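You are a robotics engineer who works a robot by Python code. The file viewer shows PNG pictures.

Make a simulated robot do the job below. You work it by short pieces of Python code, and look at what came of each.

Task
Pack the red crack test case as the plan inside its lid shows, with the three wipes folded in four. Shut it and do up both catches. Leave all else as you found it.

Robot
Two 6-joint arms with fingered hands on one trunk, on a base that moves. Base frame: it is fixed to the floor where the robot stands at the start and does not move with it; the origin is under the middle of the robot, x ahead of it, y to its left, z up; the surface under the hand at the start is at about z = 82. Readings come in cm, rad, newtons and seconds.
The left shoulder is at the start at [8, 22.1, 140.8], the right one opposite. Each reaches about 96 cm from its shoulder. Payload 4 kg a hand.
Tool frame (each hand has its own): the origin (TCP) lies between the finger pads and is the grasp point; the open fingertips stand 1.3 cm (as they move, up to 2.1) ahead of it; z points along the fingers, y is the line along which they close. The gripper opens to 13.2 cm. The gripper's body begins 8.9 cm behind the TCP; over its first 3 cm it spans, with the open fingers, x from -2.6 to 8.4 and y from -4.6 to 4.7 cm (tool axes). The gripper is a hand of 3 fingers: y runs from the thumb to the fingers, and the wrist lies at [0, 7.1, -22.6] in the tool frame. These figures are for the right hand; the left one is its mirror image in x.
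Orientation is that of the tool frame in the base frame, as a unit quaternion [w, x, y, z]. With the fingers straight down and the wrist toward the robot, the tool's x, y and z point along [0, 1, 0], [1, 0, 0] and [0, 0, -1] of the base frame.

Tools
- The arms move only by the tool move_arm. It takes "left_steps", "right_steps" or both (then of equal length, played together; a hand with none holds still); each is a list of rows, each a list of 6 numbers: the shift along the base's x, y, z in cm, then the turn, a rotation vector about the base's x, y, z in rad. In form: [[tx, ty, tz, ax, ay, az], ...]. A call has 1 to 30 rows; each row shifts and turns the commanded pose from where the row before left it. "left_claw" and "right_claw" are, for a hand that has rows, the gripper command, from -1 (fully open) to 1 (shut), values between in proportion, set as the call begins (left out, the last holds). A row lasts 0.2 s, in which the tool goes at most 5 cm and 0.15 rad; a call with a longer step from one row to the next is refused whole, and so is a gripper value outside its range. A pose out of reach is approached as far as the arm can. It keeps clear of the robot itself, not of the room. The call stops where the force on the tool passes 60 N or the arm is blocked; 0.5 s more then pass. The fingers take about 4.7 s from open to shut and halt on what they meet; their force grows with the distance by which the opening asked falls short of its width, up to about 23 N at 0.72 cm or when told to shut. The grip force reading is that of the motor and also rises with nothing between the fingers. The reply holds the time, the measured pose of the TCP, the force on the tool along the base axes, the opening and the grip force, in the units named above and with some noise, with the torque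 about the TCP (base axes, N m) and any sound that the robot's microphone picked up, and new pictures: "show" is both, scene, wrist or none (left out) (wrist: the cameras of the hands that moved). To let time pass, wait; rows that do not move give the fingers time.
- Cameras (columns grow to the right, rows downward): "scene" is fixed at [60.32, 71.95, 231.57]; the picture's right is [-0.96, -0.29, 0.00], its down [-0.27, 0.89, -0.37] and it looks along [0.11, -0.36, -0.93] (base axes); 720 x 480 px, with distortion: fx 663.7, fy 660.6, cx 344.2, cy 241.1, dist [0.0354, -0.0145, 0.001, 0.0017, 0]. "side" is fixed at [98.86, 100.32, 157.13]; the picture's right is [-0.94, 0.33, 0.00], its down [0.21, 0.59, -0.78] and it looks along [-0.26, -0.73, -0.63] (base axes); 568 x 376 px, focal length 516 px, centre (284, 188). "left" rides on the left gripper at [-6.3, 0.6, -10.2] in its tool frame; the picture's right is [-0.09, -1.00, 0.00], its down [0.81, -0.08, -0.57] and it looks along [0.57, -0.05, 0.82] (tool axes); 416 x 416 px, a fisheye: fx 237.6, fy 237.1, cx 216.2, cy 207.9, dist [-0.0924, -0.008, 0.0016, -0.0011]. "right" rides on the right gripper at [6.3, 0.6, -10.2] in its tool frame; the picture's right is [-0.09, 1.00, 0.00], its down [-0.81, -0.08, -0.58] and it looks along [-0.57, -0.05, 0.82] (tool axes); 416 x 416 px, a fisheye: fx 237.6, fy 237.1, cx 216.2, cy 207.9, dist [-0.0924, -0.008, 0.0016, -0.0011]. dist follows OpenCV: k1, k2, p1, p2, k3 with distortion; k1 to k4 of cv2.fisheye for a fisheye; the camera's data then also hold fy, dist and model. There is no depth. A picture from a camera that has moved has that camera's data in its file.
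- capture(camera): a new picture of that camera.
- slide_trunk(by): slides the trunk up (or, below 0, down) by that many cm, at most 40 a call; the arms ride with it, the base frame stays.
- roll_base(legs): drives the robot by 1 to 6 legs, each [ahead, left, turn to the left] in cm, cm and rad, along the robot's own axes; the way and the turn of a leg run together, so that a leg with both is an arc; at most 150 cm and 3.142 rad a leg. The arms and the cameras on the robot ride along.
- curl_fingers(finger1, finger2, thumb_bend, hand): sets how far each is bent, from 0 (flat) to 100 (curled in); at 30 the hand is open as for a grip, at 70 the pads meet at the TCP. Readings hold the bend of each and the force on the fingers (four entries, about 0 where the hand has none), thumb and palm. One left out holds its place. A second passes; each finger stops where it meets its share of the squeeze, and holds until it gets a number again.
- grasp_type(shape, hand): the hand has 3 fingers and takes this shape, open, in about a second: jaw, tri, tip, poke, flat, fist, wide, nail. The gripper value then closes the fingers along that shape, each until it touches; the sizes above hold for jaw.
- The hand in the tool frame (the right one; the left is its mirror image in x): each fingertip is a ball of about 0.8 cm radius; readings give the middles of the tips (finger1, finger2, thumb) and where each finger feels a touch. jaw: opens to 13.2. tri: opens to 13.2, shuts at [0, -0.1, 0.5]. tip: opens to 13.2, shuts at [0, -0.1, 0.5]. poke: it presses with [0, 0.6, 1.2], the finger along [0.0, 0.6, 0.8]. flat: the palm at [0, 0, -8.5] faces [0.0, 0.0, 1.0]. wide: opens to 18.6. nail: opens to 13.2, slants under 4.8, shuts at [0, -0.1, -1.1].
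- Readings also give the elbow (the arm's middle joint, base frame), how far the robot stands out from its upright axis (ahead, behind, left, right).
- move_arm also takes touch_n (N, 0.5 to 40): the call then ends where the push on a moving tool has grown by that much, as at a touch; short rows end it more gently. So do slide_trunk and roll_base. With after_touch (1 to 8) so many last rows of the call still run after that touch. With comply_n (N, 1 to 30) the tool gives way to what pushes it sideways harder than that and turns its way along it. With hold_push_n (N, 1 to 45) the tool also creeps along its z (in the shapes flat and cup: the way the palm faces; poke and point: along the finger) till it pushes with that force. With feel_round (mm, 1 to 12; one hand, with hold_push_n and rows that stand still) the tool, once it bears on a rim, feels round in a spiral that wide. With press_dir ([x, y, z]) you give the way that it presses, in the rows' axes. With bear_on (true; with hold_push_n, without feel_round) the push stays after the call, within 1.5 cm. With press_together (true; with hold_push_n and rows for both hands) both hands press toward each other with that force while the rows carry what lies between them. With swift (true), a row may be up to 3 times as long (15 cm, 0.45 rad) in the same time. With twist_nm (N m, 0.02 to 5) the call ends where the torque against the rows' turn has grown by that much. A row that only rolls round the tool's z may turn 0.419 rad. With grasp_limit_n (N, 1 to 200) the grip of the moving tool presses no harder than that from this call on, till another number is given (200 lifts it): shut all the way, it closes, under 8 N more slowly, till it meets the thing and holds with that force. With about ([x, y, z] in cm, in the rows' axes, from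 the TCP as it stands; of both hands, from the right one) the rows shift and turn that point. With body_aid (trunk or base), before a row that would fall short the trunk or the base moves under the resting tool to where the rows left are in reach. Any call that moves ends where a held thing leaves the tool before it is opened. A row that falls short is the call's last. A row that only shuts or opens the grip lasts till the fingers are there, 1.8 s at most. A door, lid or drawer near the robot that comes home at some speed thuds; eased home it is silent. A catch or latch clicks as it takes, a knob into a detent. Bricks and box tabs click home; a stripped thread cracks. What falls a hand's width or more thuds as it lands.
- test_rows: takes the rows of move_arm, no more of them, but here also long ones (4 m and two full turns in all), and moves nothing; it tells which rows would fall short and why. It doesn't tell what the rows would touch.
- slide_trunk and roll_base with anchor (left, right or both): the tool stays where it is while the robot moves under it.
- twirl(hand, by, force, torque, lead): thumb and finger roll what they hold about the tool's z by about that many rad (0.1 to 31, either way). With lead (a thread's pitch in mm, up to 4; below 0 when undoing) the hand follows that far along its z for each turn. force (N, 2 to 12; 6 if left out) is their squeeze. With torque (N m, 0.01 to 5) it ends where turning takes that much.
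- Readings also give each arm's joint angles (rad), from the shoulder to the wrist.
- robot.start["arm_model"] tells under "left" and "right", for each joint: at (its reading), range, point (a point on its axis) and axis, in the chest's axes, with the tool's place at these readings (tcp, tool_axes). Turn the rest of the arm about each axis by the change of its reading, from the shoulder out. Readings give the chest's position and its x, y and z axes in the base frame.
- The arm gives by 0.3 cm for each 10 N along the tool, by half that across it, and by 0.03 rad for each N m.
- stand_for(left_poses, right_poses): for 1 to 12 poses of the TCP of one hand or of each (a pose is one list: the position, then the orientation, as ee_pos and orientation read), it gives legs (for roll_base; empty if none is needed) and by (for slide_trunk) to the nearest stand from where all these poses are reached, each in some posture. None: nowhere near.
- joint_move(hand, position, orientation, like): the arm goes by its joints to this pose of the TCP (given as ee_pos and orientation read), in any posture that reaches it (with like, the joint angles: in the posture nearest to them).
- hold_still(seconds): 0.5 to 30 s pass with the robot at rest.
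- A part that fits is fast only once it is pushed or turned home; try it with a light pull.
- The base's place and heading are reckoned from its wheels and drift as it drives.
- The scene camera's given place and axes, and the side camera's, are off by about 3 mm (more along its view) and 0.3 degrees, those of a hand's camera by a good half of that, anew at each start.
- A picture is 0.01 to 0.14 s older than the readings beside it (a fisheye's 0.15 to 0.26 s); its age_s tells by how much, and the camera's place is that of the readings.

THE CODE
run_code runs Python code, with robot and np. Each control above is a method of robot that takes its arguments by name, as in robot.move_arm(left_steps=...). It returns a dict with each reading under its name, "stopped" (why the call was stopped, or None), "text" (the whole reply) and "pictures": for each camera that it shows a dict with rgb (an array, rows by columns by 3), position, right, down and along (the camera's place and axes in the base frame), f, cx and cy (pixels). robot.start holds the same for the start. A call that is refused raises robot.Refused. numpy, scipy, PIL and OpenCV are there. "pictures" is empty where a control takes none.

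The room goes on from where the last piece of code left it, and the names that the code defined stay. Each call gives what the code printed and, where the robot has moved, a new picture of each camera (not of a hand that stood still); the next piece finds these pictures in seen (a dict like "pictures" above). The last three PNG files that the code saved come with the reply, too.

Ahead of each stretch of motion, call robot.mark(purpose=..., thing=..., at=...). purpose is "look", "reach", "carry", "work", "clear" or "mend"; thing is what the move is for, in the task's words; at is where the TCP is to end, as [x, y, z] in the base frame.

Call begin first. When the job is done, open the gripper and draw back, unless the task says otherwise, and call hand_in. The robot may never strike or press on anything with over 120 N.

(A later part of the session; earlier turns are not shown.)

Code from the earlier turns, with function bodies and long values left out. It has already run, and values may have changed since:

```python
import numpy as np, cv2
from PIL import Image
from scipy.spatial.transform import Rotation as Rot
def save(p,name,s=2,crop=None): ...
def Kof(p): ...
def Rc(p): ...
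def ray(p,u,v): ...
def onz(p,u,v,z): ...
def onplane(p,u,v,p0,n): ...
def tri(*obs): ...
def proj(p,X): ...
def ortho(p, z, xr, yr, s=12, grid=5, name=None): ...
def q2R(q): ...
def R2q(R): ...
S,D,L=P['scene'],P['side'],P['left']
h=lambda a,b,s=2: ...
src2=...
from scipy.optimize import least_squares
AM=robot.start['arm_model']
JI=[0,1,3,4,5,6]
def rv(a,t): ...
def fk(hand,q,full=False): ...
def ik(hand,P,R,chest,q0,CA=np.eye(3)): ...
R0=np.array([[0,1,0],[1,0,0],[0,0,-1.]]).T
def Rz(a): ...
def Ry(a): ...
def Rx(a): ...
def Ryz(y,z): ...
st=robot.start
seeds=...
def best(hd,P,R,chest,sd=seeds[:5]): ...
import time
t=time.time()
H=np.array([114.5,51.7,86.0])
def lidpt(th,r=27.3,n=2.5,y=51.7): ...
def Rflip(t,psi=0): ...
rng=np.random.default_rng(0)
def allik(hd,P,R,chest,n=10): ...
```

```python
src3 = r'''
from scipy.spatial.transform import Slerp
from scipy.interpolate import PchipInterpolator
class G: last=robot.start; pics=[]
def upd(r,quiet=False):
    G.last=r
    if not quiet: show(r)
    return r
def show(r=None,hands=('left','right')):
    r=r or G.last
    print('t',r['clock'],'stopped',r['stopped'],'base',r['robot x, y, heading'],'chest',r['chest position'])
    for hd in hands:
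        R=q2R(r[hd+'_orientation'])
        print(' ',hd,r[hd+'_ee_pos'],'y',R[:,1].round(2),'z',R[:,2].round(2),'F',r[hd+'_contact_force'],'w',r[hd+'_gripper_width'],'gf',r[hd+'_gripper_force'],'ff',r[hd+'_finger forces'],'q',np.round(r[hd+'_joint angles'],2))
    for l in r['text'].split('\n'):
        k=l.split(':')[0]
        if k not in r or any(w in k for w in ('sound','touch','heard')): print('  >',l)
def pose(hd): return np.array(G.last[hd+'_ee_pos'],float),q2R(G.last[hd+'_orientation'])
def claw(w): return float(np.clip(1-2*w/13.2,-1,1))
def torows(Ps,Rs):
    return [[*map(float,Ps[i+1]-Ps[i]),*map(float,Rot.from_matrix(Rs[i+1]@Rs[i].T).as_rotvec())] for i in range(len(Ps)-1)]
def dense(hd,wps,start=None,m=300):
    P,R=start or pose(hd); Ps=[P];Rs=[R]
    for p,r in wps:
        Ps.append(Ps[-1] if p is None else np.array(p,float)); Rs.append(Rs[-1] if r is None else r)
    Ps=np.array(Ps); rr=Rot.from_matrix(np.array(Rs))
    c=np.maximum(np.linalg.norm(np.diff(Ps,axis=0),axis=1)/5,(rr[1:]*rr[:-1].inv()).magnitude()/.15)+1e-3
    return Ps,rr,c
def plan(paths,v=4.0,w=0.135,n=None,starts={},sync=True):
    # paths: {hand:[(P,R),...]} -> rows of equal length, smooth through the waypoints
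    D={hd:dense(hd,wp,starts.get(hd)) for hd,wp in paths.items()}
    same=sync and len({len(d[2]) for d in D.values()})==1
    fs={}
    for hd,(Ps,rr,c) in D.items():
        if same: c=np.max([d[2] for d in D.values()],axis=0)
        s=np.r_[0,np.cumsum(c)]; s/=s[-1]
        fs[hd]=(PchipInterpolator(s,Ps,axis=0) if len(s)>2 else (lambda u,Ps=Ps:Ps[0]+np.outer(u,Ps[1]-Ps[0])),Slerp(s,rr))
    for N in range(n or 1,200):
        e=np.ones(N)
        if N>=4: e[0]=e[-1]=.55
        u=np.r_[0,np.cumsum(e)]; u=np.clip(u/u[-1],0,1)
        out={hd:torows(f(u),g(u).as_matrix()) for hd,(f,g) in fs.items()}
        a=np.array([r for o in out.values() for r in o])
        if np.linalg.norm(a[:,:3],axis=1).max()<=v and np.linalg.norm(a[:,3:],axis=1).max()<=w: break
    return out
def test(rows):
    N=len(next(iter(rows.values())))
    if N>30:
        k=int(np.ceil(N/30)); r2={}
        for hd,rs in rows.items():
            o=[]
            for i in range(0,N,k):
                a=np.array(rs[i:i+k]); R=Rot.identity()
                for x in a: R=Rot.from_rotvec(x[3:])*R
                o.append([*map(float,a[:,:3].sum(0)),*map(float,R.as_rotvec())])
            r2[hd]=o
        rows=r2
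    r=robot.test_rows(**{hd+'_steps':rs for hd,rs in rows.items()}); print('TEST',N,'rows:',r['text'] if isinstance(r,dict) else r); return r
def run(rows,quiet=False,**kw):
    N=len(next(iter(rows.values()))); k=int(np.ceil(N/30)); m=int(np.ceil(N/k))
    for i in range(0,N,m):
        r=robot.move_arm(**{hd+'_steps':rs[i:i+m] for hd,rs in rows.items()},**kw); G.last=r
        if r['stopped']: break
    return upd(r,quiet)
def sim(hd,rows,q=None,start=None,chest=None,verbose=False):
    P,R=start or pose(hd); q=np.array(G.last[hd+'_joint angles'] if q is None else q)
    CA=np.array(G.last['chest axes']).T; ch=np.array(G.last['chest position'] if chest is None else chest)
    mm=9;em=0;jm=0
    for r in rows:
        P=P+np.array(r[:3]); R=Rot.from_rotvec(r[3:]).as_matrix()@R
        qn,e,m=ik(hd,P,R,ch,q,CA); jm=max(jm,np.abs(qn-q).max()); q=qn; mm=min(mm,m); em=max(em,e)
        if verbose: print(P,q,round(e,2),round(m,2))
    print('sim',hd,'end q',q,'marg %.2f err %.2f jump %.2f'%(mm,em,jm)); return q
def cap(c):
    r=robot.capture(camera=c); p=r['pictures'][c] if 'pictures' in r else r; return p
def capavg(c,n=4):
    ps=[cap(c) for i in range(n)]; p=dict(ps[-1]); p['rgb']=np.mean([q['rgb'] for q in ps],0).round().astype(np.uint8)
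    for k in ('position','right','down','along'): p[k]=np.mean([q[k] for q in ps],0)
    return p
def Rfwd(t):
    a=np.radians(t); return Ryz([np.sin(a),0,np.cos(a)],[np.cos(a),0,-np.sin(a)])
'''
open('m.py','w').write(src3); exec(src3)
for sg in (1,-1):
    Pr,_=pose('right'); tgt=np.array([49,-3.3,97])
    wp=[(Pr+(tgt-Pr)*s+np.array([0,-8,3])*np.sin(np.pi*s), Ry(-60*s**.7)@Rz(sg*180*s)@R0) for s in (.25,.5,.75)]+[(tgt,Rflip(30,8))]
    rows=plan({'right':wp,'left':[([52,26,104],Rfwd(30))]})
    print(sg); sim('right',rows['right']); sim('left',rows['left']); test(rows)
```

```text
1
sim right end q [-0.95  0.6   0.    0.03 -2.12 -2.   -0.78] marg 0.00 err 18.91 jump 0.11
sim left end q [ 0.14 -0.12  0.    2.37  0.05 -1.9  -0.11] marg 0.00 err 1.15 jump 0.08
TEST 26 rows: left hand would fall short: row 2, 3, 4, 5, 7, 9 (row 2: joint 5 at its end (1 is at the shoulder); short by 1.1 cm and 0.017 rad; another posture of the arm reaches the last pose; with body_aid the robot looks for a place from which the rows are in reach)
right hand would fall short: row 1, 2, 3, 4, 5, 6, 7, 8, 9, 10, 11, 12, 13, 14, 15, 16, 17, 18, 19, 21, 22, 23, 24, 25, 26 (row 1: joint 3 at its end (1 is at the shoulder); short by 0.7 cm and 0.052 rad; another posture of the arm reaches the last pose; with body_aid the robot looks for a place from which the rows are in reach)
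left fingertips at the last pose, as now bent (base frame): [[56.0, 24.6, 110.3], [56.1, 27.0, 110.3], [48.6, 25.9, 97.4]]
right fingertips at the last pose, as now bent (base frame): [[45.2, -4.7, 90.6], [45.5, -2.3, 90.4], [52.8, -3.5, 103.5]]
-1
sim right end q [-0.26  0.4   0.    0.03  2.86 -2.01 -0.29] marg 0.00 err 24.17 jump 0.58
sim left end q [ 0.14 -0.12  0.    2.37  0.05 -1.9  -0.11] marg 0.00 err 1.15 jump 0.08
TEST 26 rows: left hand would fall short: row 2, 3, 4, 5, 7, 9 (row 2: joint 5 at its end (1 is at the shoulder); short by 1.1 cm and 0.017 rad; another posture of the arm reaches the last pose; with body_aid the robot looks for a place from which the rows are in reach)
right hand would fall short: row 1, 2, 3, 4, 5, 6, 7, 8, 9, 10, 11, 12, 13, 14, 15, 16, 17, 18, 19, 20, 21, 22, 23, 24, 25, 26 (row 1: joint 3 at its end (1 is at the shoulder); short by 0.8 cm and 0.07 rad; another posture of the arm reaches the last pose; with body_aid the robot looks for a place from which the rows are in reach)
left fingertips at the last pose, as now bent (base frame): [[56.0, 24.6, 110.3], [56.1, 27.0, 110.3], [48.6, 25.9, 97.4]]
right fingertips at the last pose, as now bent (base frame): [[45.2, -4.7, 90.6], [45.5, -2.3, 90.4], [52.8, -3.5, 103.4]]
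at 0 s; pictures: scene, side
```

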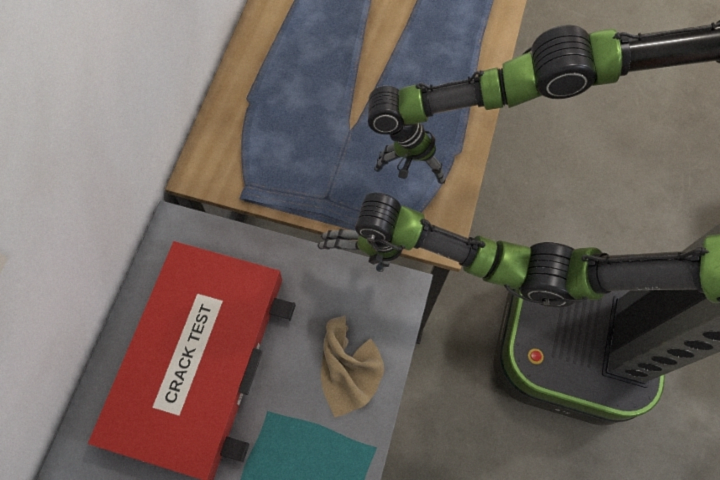

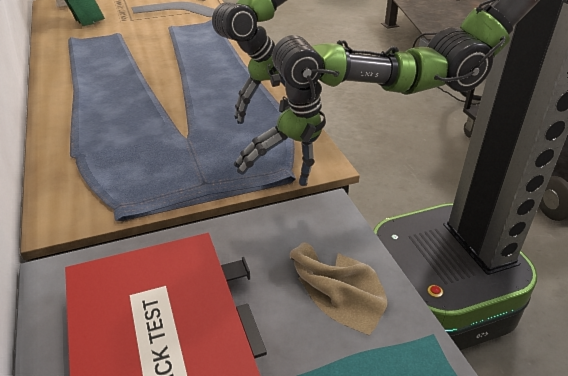

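```python
src4=r'''
def chest(): return np.array(G.last['chest position'],float),np.array(G.last['chest axes']).T
def fkw(hd,q,ch=None):
    c,CA=chest(); c=c if ch is None else np.array(ch); p,r,pts=fk(hd,q,True)
    return CA@p+c,CA@r,[CA@x+c for x in pts]
def jpath(hd,qs,n=8,P1=None,R1=None):
    # waypoints (P,R) along a joint-linear path from the present posture through qs, with the model's offset blended out
    q0=np.array(G.last[hd+'_joint angles']); P0,R_0=pose(hd); p,r,_=fkw(hd,q0); d0=P0-p
    qs=np.array([q0]+list(qs)); c=np.r_[0,np.cumsum(np.abs(np.diff(qs,axis=0)).max(1)+1e-6)]; c/=c[-1]
    f=PchipInterpolator(c,qs,axis=0) if len(qs)>2 else (lambda s:qs[0]+s*(qs[1]-qs[0]))
    pe,re,_=fkw(hd,qs[-1]); d1=d0 if P1 is None else np.array(P1)-pe
    out=[]
    for s in np.linspace(0,1,n+1)[1:]:
        p,r,_=fkw(hd,f(s)); out.append((p+d0*(1-s)+d1*s,r))
    if R1 is not None: out[-1]=(out[-1][0],R1)
    return out
def handpts(hd,w=13.2):
    s=1 if hd=='right' else -1; a=w/2+.8
    return np.array([[1.2,a,.5],[-1.2,a,.5],[0,-a,.4],[0,max(a,4.5),-4],[0,-max(a,4.5),-4],[s*8.4,.6,-10],[-s*2.6,4.7,-9],[-s*2.6,-4.6,-9]])
'''
open('m.py','a').write(src4); exec(src4)
tgt=np.array([49,-3.3,97]); c,CA=chest()
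for q in allik('right',tgt,Rflip(30,8),c,10):
    print(q)
    for P,R in jpath('right',[q],8,tgt): print('   ',P,'low %.1f'%(P+handpts('right')@R.T)[:,2].min(),'ymax %.1f'%(P+handpts('right')@R.T)[:,1].max())
q,e,m=ik('left',[52,26,104],Rfwd(27),c,G.last['left_joint angles']); print(q,e,m)
rows=plan({'left':jpath('left',[q],4,[52,26,104],Rfwd(27))}); test(rows)
```

```text
[-0.88 -0.26  0.    1.9   1.4   0.99  1.54]
    [70.63  6.75 88.77] low 86.2 ymax 13.5
    [73.19 13.63 86.75] low 83.3 ymax 18.3
    [73.33 17.8  87.47] low 84.7 ymax 23.8
    [71.2  18.67 89.71] low 88.8 ymax 25.9
    [67.22 16.3  92.34] low 89.2 ymax 23.5
    [61.92 11.28 94.59] low 89.2 ymax 17.0
    [55.75  4.45 96.11] low 89.4 ymax 9.5
    [49.  -3.3 97. ] low 90.3 ymax 0.5
[-0.88 -0.26  0.    1.9  -1.74 -0.99 -1.6 ]
    [68.    0.07 88.55] low 86.7 ymax 8.2
    [68.55  1.76 84.4 ] low 81.8 ymax 8.2
    [67.51  3.11 81.95] low 79.6 ymax 10.3
    [65.08  3.74 81.15] low 79.9 ymax 11.2
    [61.66  3.35 82.06] low 80.0 ymax 10.7
    [57.68  1.9  84.87] low 80.7 ymax 8.0
    [53.45 -0.45 89.81] low 84.0 ymax 4.2
    [49.  -3.3 97. ] low 90.3 ymax 0.5
[ 0.14 -0.17  0.    2.37  0.06 -1.81 -0.12] 2.2930291189731244e-14 0.192818344582955
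TEST 8 rows: every row is in reach
left fingertips at the last pose, as now bent (base frame): [[55.7, 24.7, 110.5], [55.7, 27.1, 110.5], [48.8, 26.0, 97.2]]
at 0 s; pictures: scene, side
```

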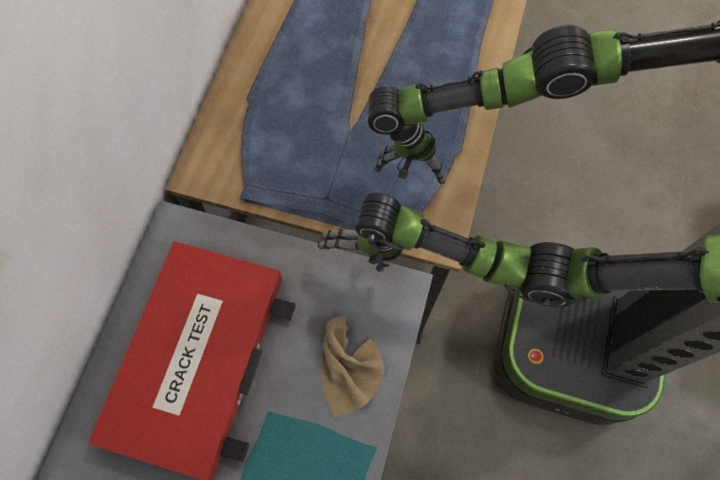

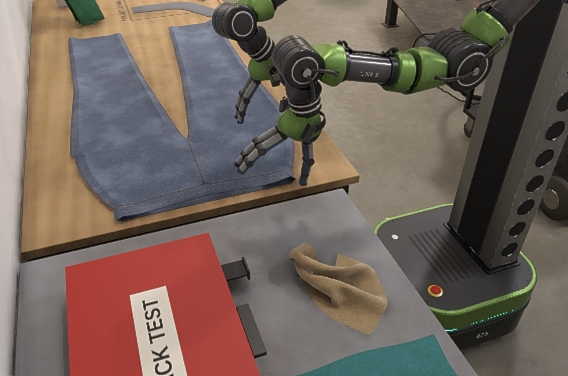

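```python
qR=ik('right',tgt,Rflip(30,8),c,[-0.88,-0.26,0,1.9,-1.74,-0.99,-1.6])[0]
qL=q
via=np.array([-0.55,0.55,0,1.4,-0.7,-1.55,-0.55])
wR=jpath('right',[via,qR],8,tgt,Rflip(30,8))
for P,R in wR: print('   ',P,'low %.1f'%(P+handpts('right')@R.T)[:,2].min(),'ymax %.1f'%(P+handpts('right')@R.T)[:,1].max())
rows=plan({'right':wR,'left':jpath('left',[qL],8,[52,26,104],Rfwd(27))}); test(rows)
```

```text
[74.46  1.12 98.04] low 95.2 ymax 9.0
    [ 78.76   3.57 101.72] low 97.2 ymax 10.4
    [ 79.16   5.39 104.38] low 99.2 ymax 10.7
    [ 76.48   6.26 105.17] low 100.6 ymax 12.9
    [ 71.63   5.95 103.85] low 101.2 ymax 13.3
    [ 64.94   4.46 101.25] low 99.2 ymax 11.9
    [57.08  1.26 98.52] low 93.2 ymax 7.0
    [49.  -3.3 97. ] low 90.3 ymax 0.5
TEST 29 rows: every row is in reach
left fingertips at the last pose, as now bent (base frame): [[55.7, 24.8, 110.5], [55.7, 27.2, 110.5], [48.8, 26.0, 97.2]]
right fingertips at the last pose, as now bent (base frame): [[45.2, -4.7, 90.7], [45.5, -2.3, 90.5], [52.8, -3.5, 103.5]]
at 0 s; pictures: scene, side
```

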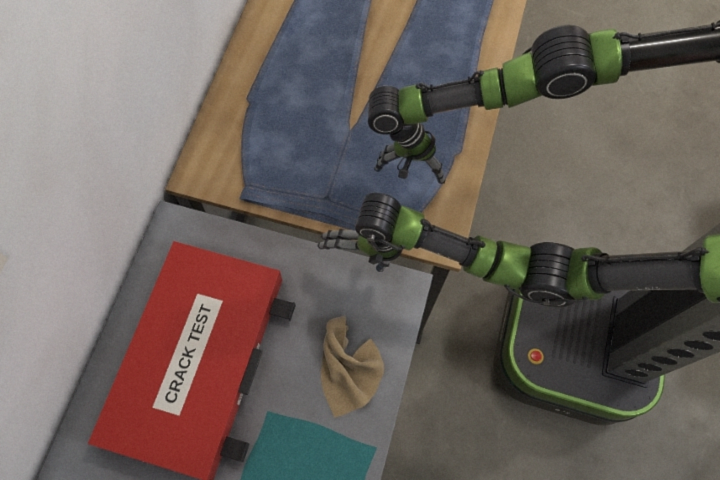

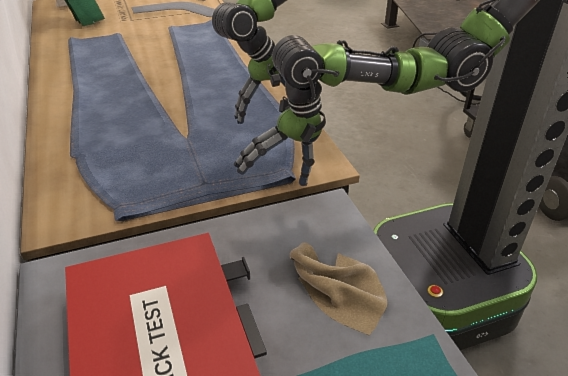

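```python
Pr,_=pose('right')
via=np.array([-0.62,0.35,0,1.5,-0.6,-1.7,-0.5])
wR=jpath('right',[via,qR],8,tgt,Rflip(30,8))
for P,R in wR: print('   ',P,'low %.1f'%(P+handpts('right')@R.T)[:,2].min(),'ymax %.1f'%(P+handpts('right')@R.T)[:,1].max())
rows=plan({'right':wR,'left':jpath('left',[qL],8,[52,26,104],Rfwd(27))}); r=test(rows)
print(r.keys())
```

```text
[70.39  2.66 93.69] low 91.4 ymax 10.4
    [71.54  5.71 94.09] low 90.3 ymax 12.4
    [69.81  7.16 94.71] low 90.1 ymax 12.5
    [65.95  6.85 94.46] low 90.2 ymax 13.5
    [61.    4.9  92.96] low 90.2 ymax 12.3
    [56.81  2.25 93.16] low 91.6 ymax 9.7
    [52.98 -0.76 94.82] low 89.8 ymax 5.1
    [49.  -3.3 97. ] low 90.3 ymax 0.5
TEST 28 rows: every row is in reach
left fingertips at the last pose, as now bent (base frame): [[55.6, 24.7, 110.5], [55.6, 27.1, 110.5], [48.8, 25.9, 97.2]]
right fingertips at the last pose, as now bent (base frame): [[45.2, -4.7, 90.6], [45.5, -2.3, 90.4], [52.7, -3.5, 103.4]]
dict_keys(['stopped', 'text', 'every row is in reach', 'left fingertips at the last pose, as now bent (base frame)', 'right fingertips at the last pose, as now bent (base frame)', 'pictures'])
at 0 s; pictures: scene, side
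```

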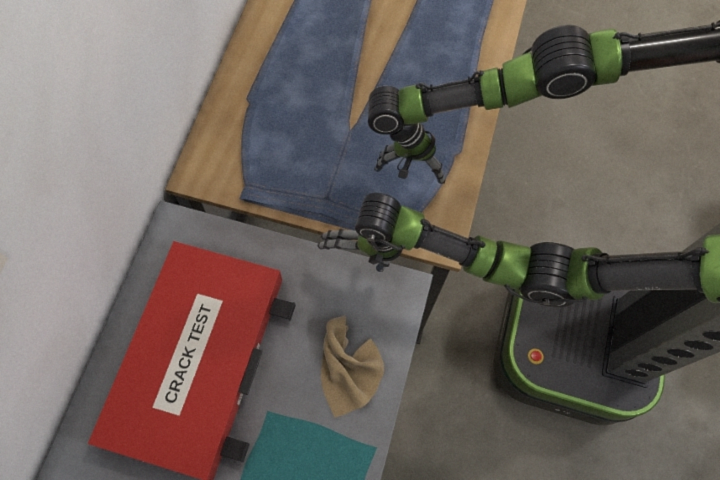

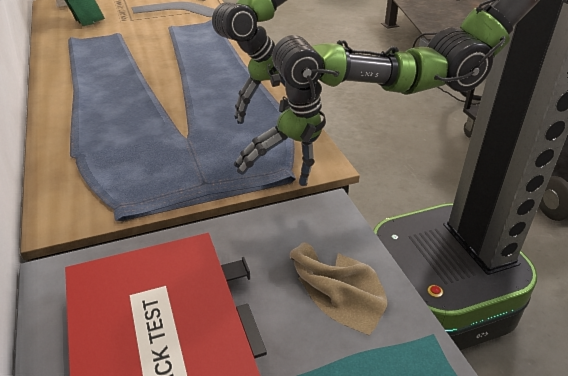

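```python
pp=[[68,-1.7,94.8],[67.5,-1.8,95.2],[65.5,-2,95.6],[62.5,-2.2,96],[59,-2.5,96.3],[55.5,-2.8,96.6],[52,-3,96.8],[49,-3.3,97]]
wR2=[(np.array(p,float),R) for p,(P,R) in zip(pp,wR)]
rows=plan({'right':wR2,'left':jpath('left',[qL],8,[52,26,104],Rfwd(27))}); r=test(rows)
if 'every row is in reach' in r['text']:
    robot.mark(purpose='reach',thing='lid of the red crack test case',at=[49,-3.3,97])
    run(rows,right_claw=claw(3.0))
    L1=capavg('left'); save(L1,'a.png',3)
```

```text
TEST 28 rows: right hand would fall short: row 2, 3, 4, 5, 6, 7, 8, 9, 10, 11, 12, 13, 14, 15, 16, 17, 19, 24, 25, 26, 27, 28 (row 2: joint 3 at its end (1 is at the shoulder); short by 0.8 cm and 0.122 rad; another posture of the arm reaches the last pose; with body_aid the robot looks for a place from which the rows are in reach)
left fingertips at the last pose, as now bent (base frame): [[55.6, 24.7, 110.5], [55.6, 27.1, 110.5], [48.8, 25.9, 97.2]]
right fingertips at the last pose, as now bent (base frame): [[45.2, -4.7, 90.6], [45.5, -2.3, 90.4], [52.8, -3.5, 103.5]]
at 0 s; pictures: scene, side
```

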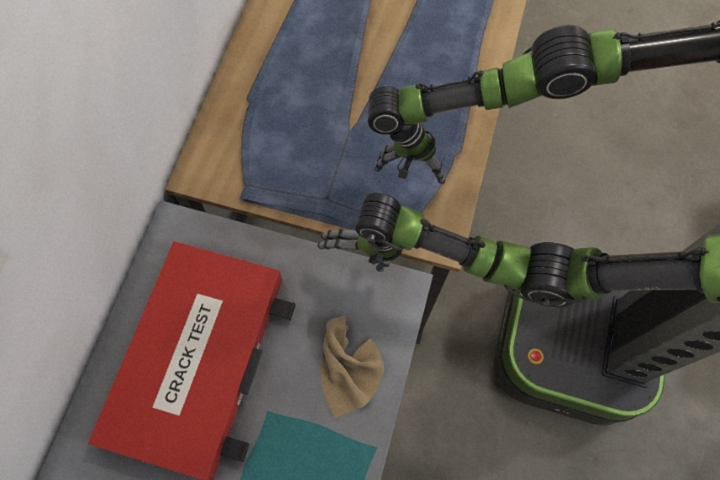

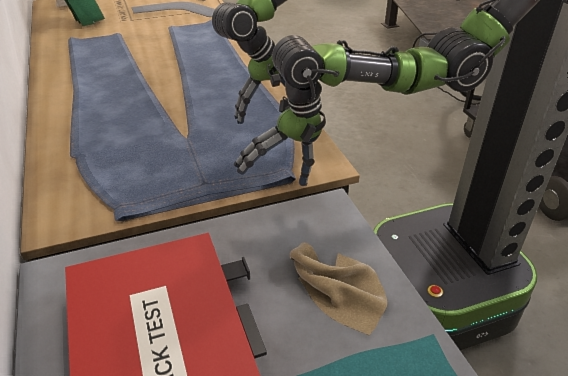

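```python
via=np.array([-0.74,0.42,0,1.5,-0.6,-1.68,-0.5])
wR=jpath('right',[via,qR],8,tgt,Rflip(30,8))
for P,R in wR: print('   ',P,'low %.1f'%(P+handpts('right')@R.T)[:,2].min(),'ymax %.1f'%(P+handpts('right')@R.T)[:,1].max())
rows=plan({'right':wR,'left':jpath('left',[qL],8,[52,26,104],Rfwd(27))}); r=test(rows)
if 'every row is in reach' in r['text']:
    robot.mark(purpose='reach',thing='lid of the red crack test case',at=[49,-3.3,97])
    run(rows,right_claw=claw(3.0))
    L1=capavg('left'); save(L1,'a.png',3)
```

```text
[70.27  6.62 95.77] low 93.3 ymax 14.0
    [70.74 12.88 97.82] low 93.6 ymax 18.5
    [68.39 16.14 99.39] low 94.4 ymax 21.8
    [64.48 16.11 99.29] low 94.7 ymax 22.7
    [60.13 13.11 97.23] low 94.2 ymax 20.3
    [56.36  8.58 96.25] low 94.8 ymax 15.9
    [52.8   2.82 96.36] low 91.4 ymax 8.6
    [49.  -3.3 97. ] low 90.3 ymax 0.5
TEST 29 rows: every row is in reach
left fingertips at the last pose, as now bent (base frame): [[55.7, 24.7, 110.5], [55.7, 27.1, 110.5], [48.8, 26.0, 97.3]]
right fingertips at the last pose, as now bent (base frame): [[45.2, -4.7, 90.6], [45.5, -2.3, 90.5], [52.8, -3.5, 103.5]]
t 7.2 stopped None base [-0.58, -0.2, -0.002] chest [0.15, 0.04, 140.76]
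  left [51.88, 25.96, 104.13] y [ 0.46 -0.01  0.89] z [ 0.89 -0.   -0.46] F [2.0, 2.2, -0.8] w 13.19 gf 0.0 ff [0.0, 0.0, 0.1, 0.1, 0.1, 0.0] q [ 0.14 -0.16  0.    2.38  0.05 -1.82 -0.12]
  right [48.64, -3.42, 97.13] y [-0.5  -0.   -0.87] z [ 0.86 -0.14 -0.5 ] F [-6.0, -5.5, 3.4] w 2.95 gf 0.0 ff [0.0, 0.0, 0.0, 0.1, 0.1, 0.1] q [-0.89 -0.27  0.    1.91 -1.74 -0.99 -1.61]
at 7 s; pictures: scene, right, left, side, a.png
```

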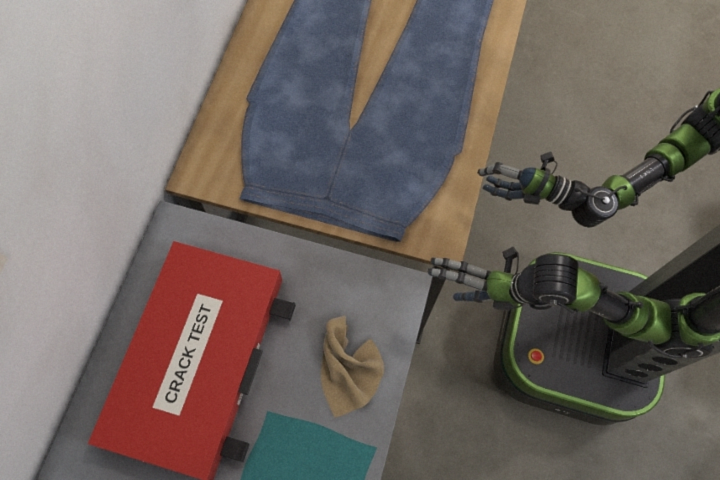

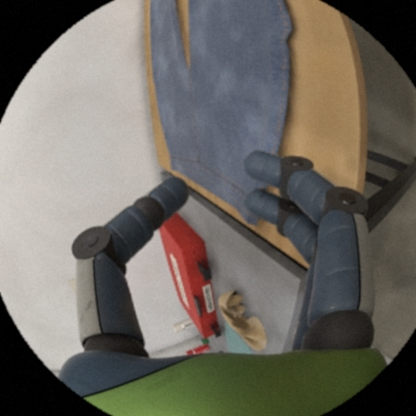

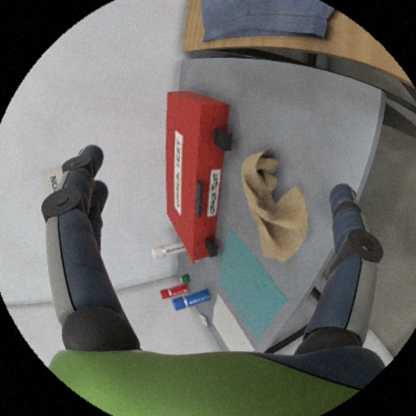

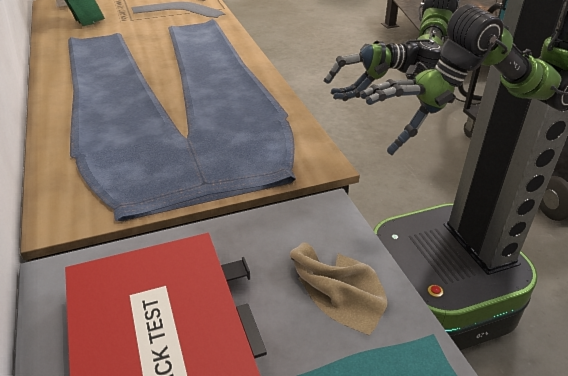

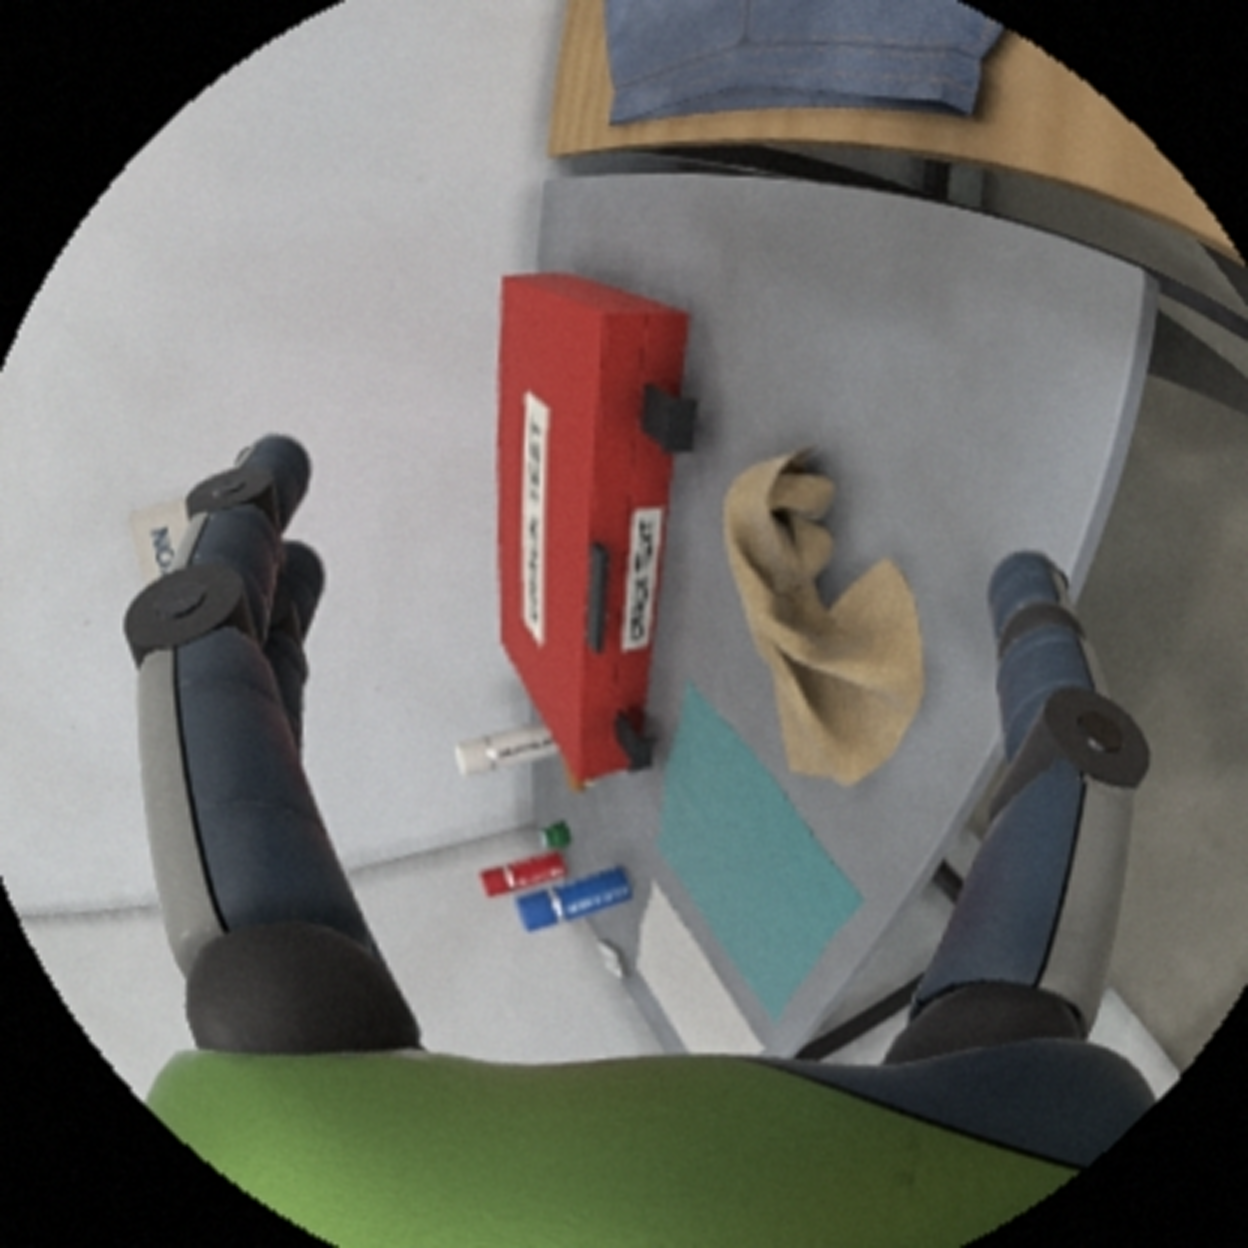

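```python
src5=r'''
def view(p,target,fov=60,size=(1000,800),name=None,up=(0,0,1),gain=1):
    o=np.array(p['position'],float); a=np.array(target,float)-o; a/=np.linalg.norm(a)
    r=np.cross(a,up); r/=np.linalg.norm(r); d=np.cross(a,r); f=size[0]/2/np.tan(np.radians(fov/2))
    U,V=np.meshgrid(np.arange(size[0])-size[0]/2,np.arange(size[1])-size[1]/2)
    X=o+(a*f+U[...,None]*r+V[...,None]*d)/f*50
    uv=proj(p,X).astype(np.float32); im=cv2.remap(p['rgb'],uv[...,0],uv[...,1],cv2.INTER_CUBIC)
    if gain!=1: im=(255*(im/255.)**(1/gain)).astype(np.uint8)
    if name: Image.fromarray(im).save(name)
    return dict(rgb=im,position=o,right=r,down=d,along=a,f=f,cx=size[0]/2,cy=size[1]/2)
'''
open('h.py','a').write(src5); exec(src5)
V1=view(L1,[60,70,40],90,name='a.png',gain=1.4)
V2=view(L1,[92,100,86],50,name='b.png')
R1=capavg('right'); V3=view(R1,[70,30,60],100,name='c.png',gain=1.4)
print(seen.keys())
```

```text
dict_keys(['scene', 'right', 'left', 'side'])
at 7 s; pictures: a.png, b.png, c.png
```

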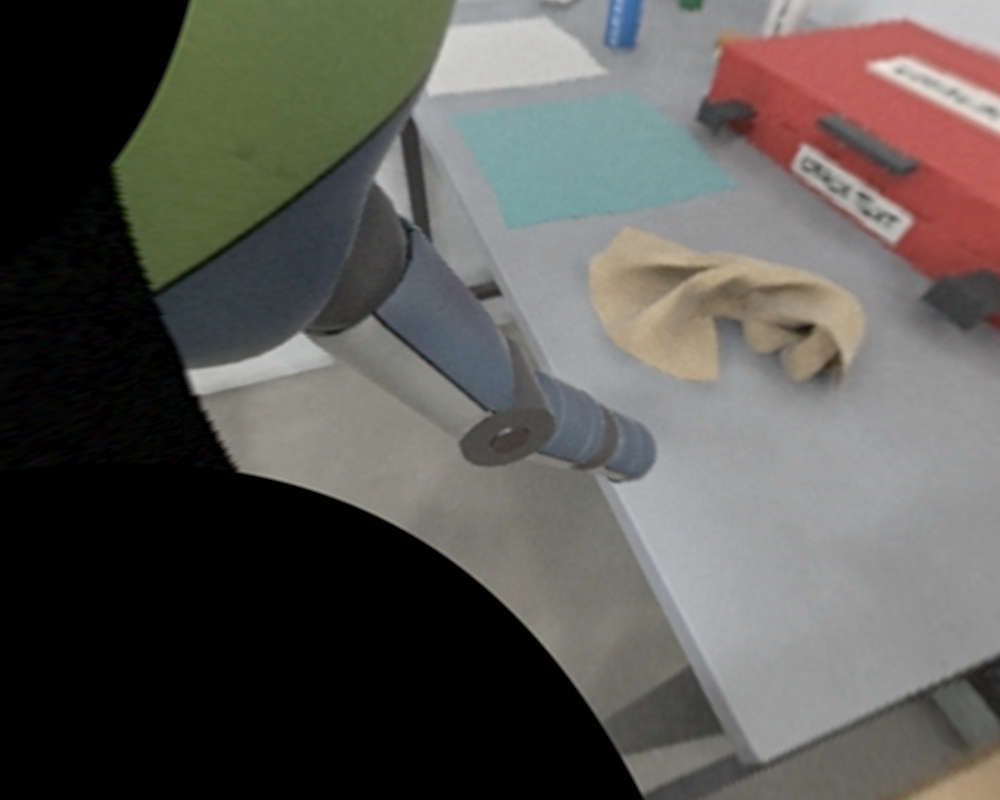

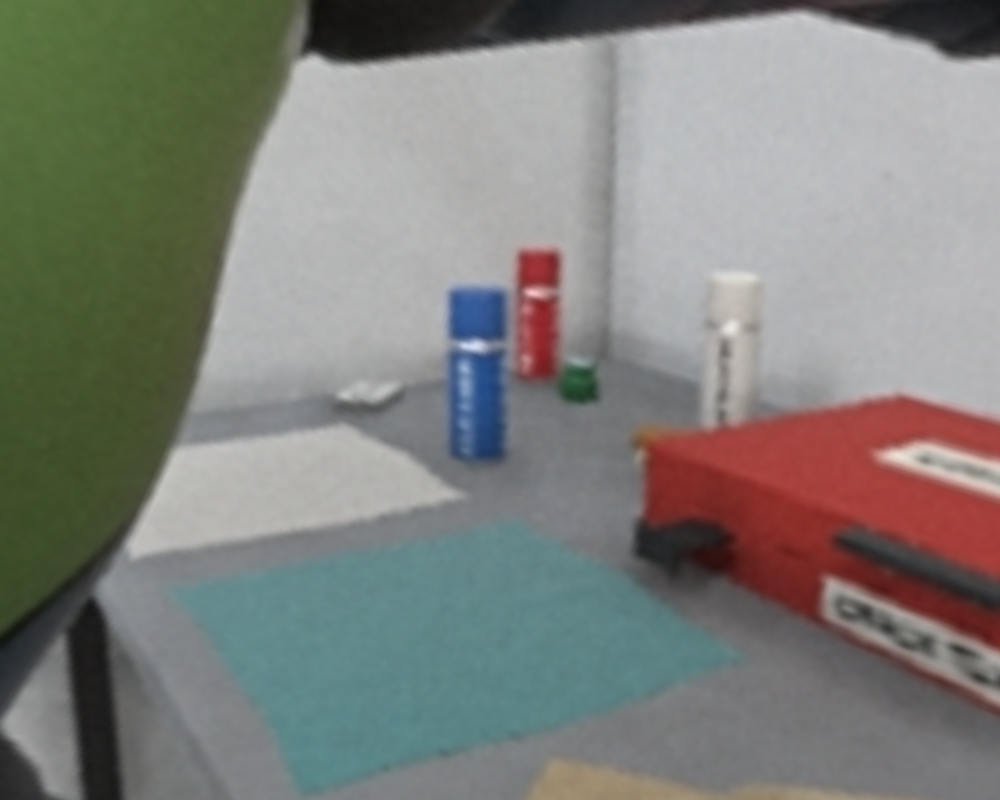

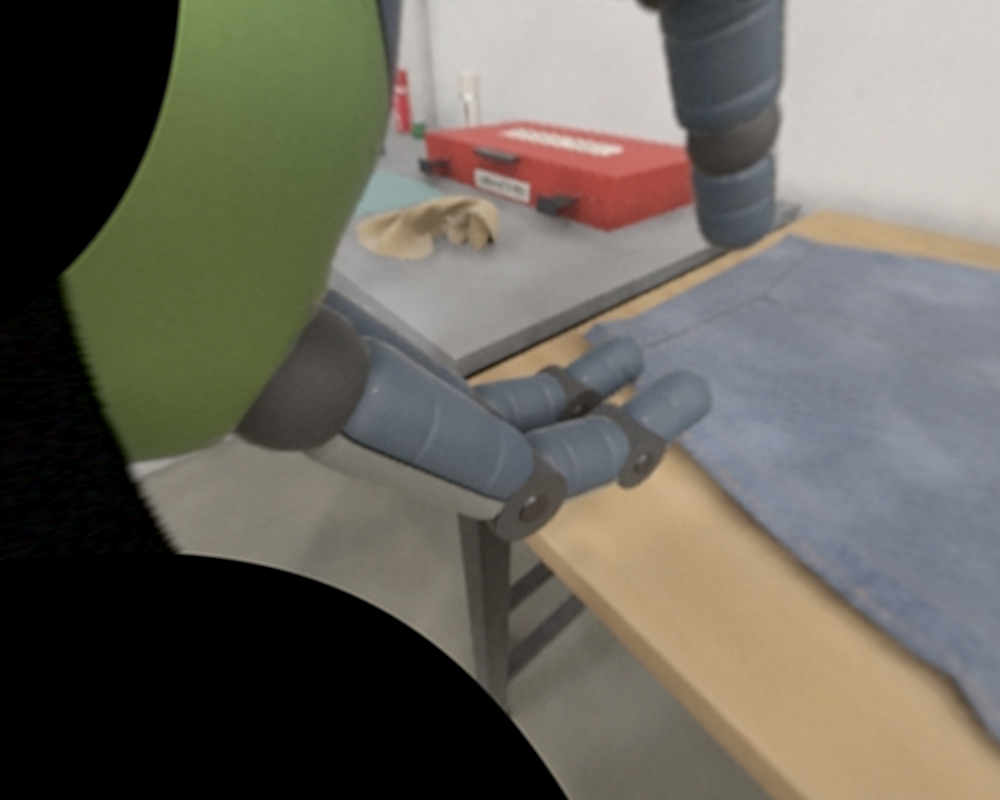

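```python
robot.mark(purpose='reach',thing='lid of the red crack test case',at=[80,53,97])
r=upd(robot.roll_base(legs=[[31.5,57,0]]))
L2=capavg('left'); R2=capavg('right'); S2=capavg('scene'); D2=capavg('side')
save(L2,'a.png',3); save(R2,'b.png',3)
```

```text
t 11.4 stopped None base [32.41, 57.87, -0.003] chest [32.08, 58.37, 140.76]
  left [83.88, 84.17, 104.13] y [ 0.45 -0.    0.89] z [ 0.89 -0.01 -0.45] F [1.2, 1.9, -0.2] w 13.19 gf 0.0 ff [0.1, 0.0, 0.1, 0.0, 0.0, 0.0] q [ 0.14 -0.17  0.    2.38  0.06 -1.82 -0.12]
  right [80.58, 54.78, 97.09] y [-0.5  -0.   -0.87] z [ 0.86 -0.14 -0.5 ] F [-5.8, -5.1, 3.1] w 2.95 gf 0.0 ff [0.0, 0.0, 0.0, 0.0, 0.1, 0.0] q [-0.89 -0.27  0.    1.91 -1.74 -0.99 -1.61]
at 11 s; pictures: scene, right, left, side, a.png, b.png
```

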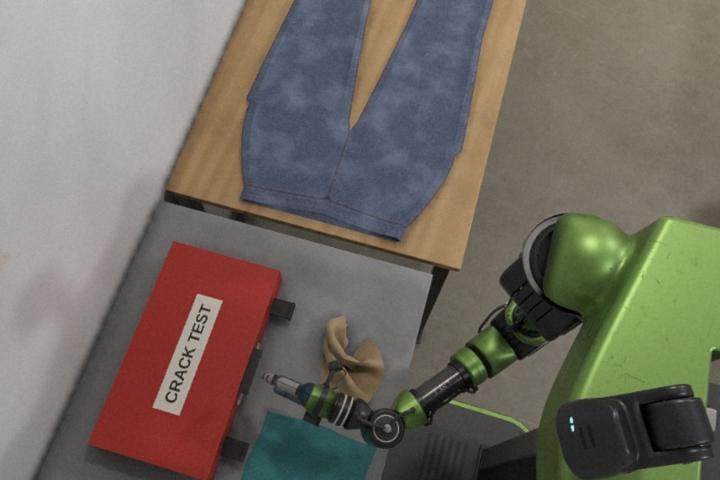

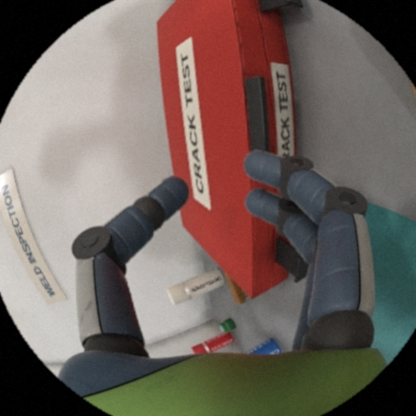

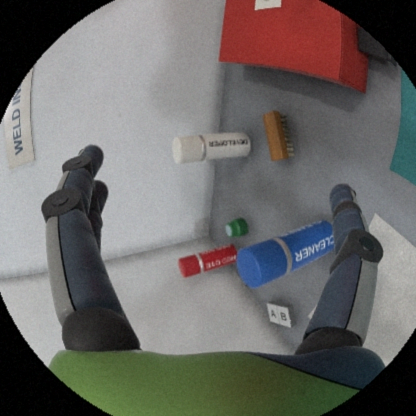

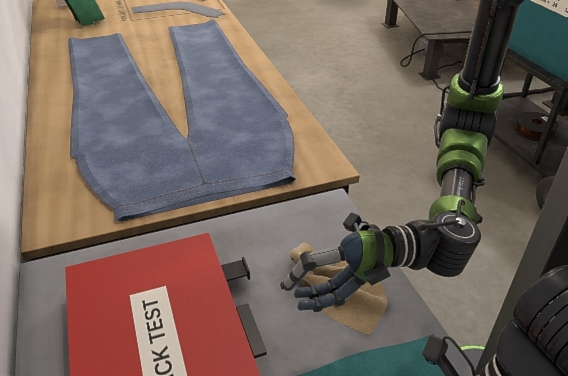

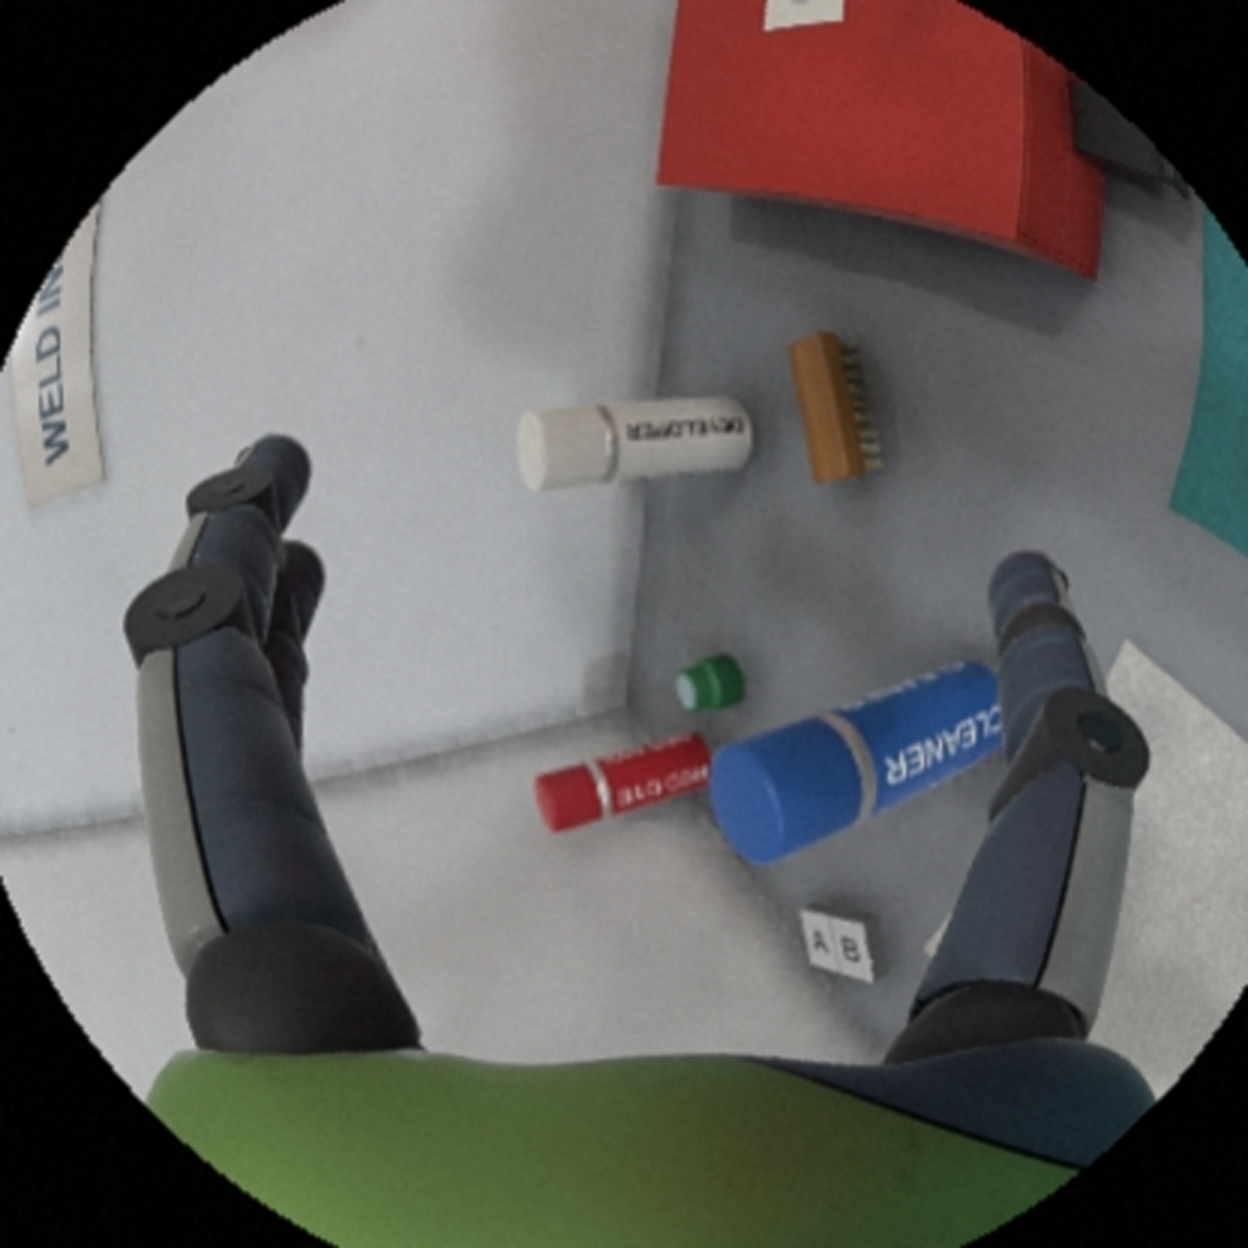

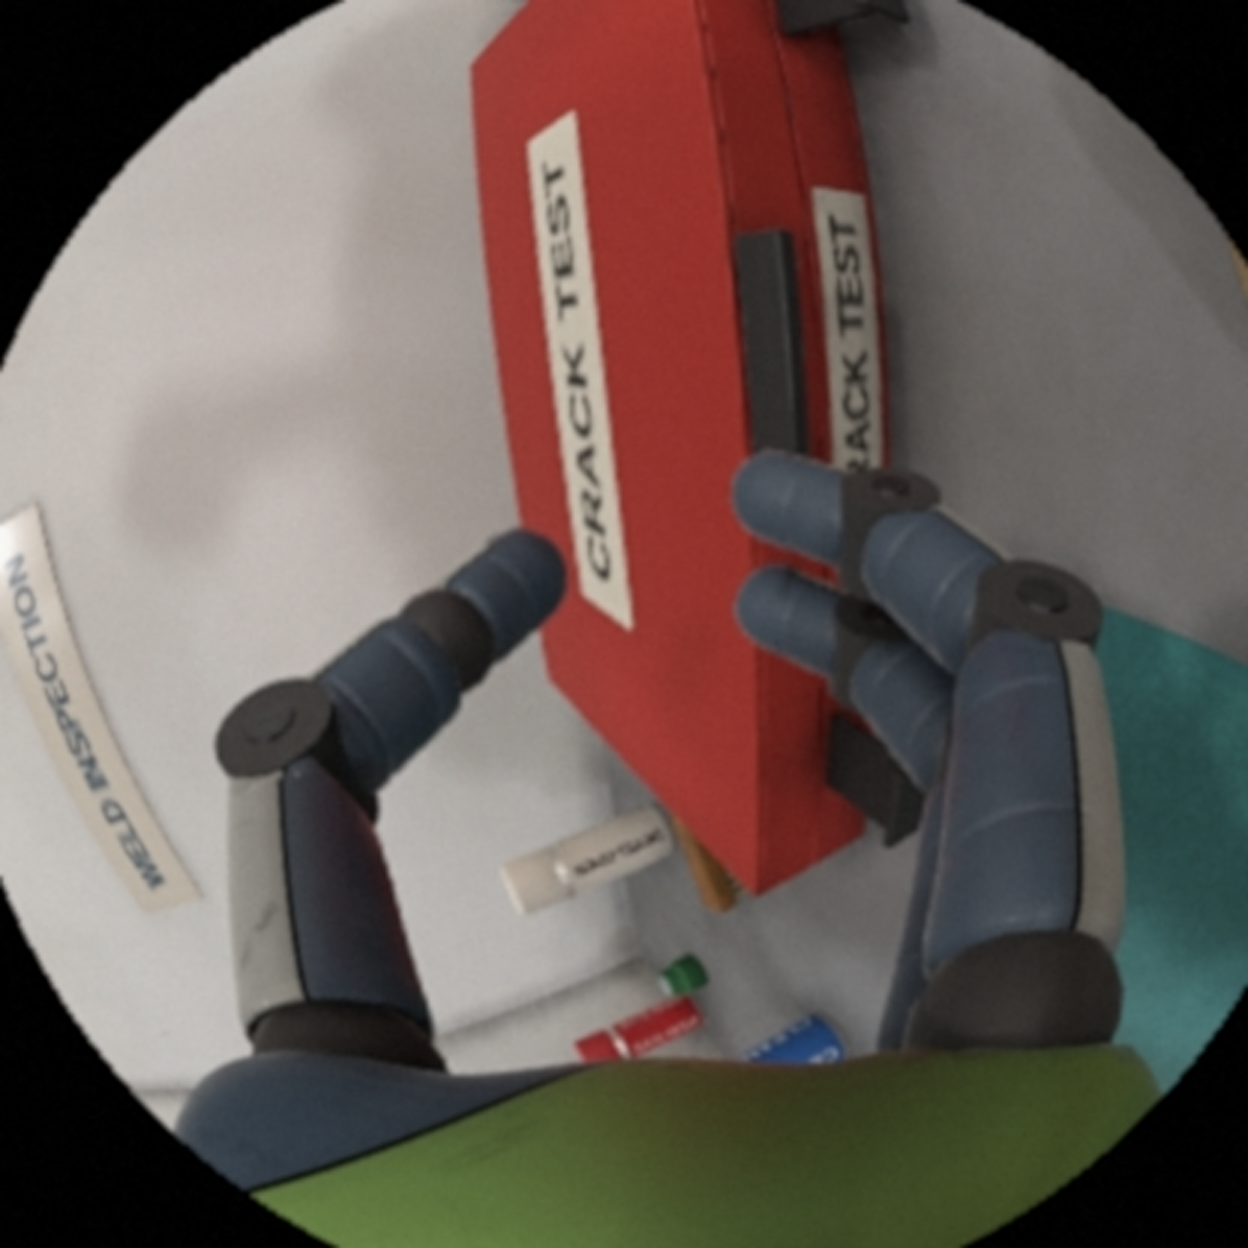

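```python
h3=lambda a,b:h(a,b,3)
print('lid FL top', tri((R2,*h3(757,895)),(L2,*h3(1016,240))), 'true ~',onz(S,*h(415,959),88.9))
print('lid BL top', tri((R2,*h3(549,678)),(L2,*h3(658,184))), 'true ~',onz(S,*h(178,887),88.9))
print('base FL bottom', tri((R2,*h3(863,829)),(L2,*h3(1096,280))))
for nm,(u,v),(a,b) in [('label R far',(527,143),(395,587)),('label R near',(575,111),(445,601)),('label L near',(632,630),(360,830)),('label L far',(582,595),(305,815)),('lid BR',(472,68),(347,483)),('lid FL',(757,895),(415,959)),('lid BL',(549,678),(178,887))]:
    print(nm,onz(R2,*h3(u,v),88.9),onz(S,*h(a,b),88.9))
save(R2,'a.png',10,(225,55,310,165))
ortho(L2,82,(55,128),(70,128),s=15,name='b.png')
ortho(R2,88.9,(80,118),(25,80),s=20,name='c.png')
```

```text
lid FL top (array([88.71, 76.2 , 88.85]), [0.05, 0.05]) true ~ [88.33 74.71 88.9 ]
lid BL top (array([114.14,  76.19,  88.93]), [0.01, 0.01]) true ~ [114.13  75.1   88.9 ]
base FL bottom (array([88.87, 76.14, 81.74]), [0.09, 0.09])
label R far [105.57  40.04  88.9 ] [104.75  38.67  88.9 ]
label R near [99.31 40.1  88.9 ] [98.81 38.6  88.9 ]
label L near [99.07 66.06 88.9 ] [98.44 64.53 88.9 ]
label L far [105.14  66.3   88.9 ] [104.54  64.74  88.9 ]
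lid BR [114.91  30.21  88.9 ] [114.7   28.47  88.9 ]
lid FL [88.71 76.13 88.9 ] [88.33 74.71 88.9 ]
lid BL [114.29  76.27  88.9 ] [114.13  75.1   88.9 ]
at 11 s; pictures: a.png, b.png, c.png
```

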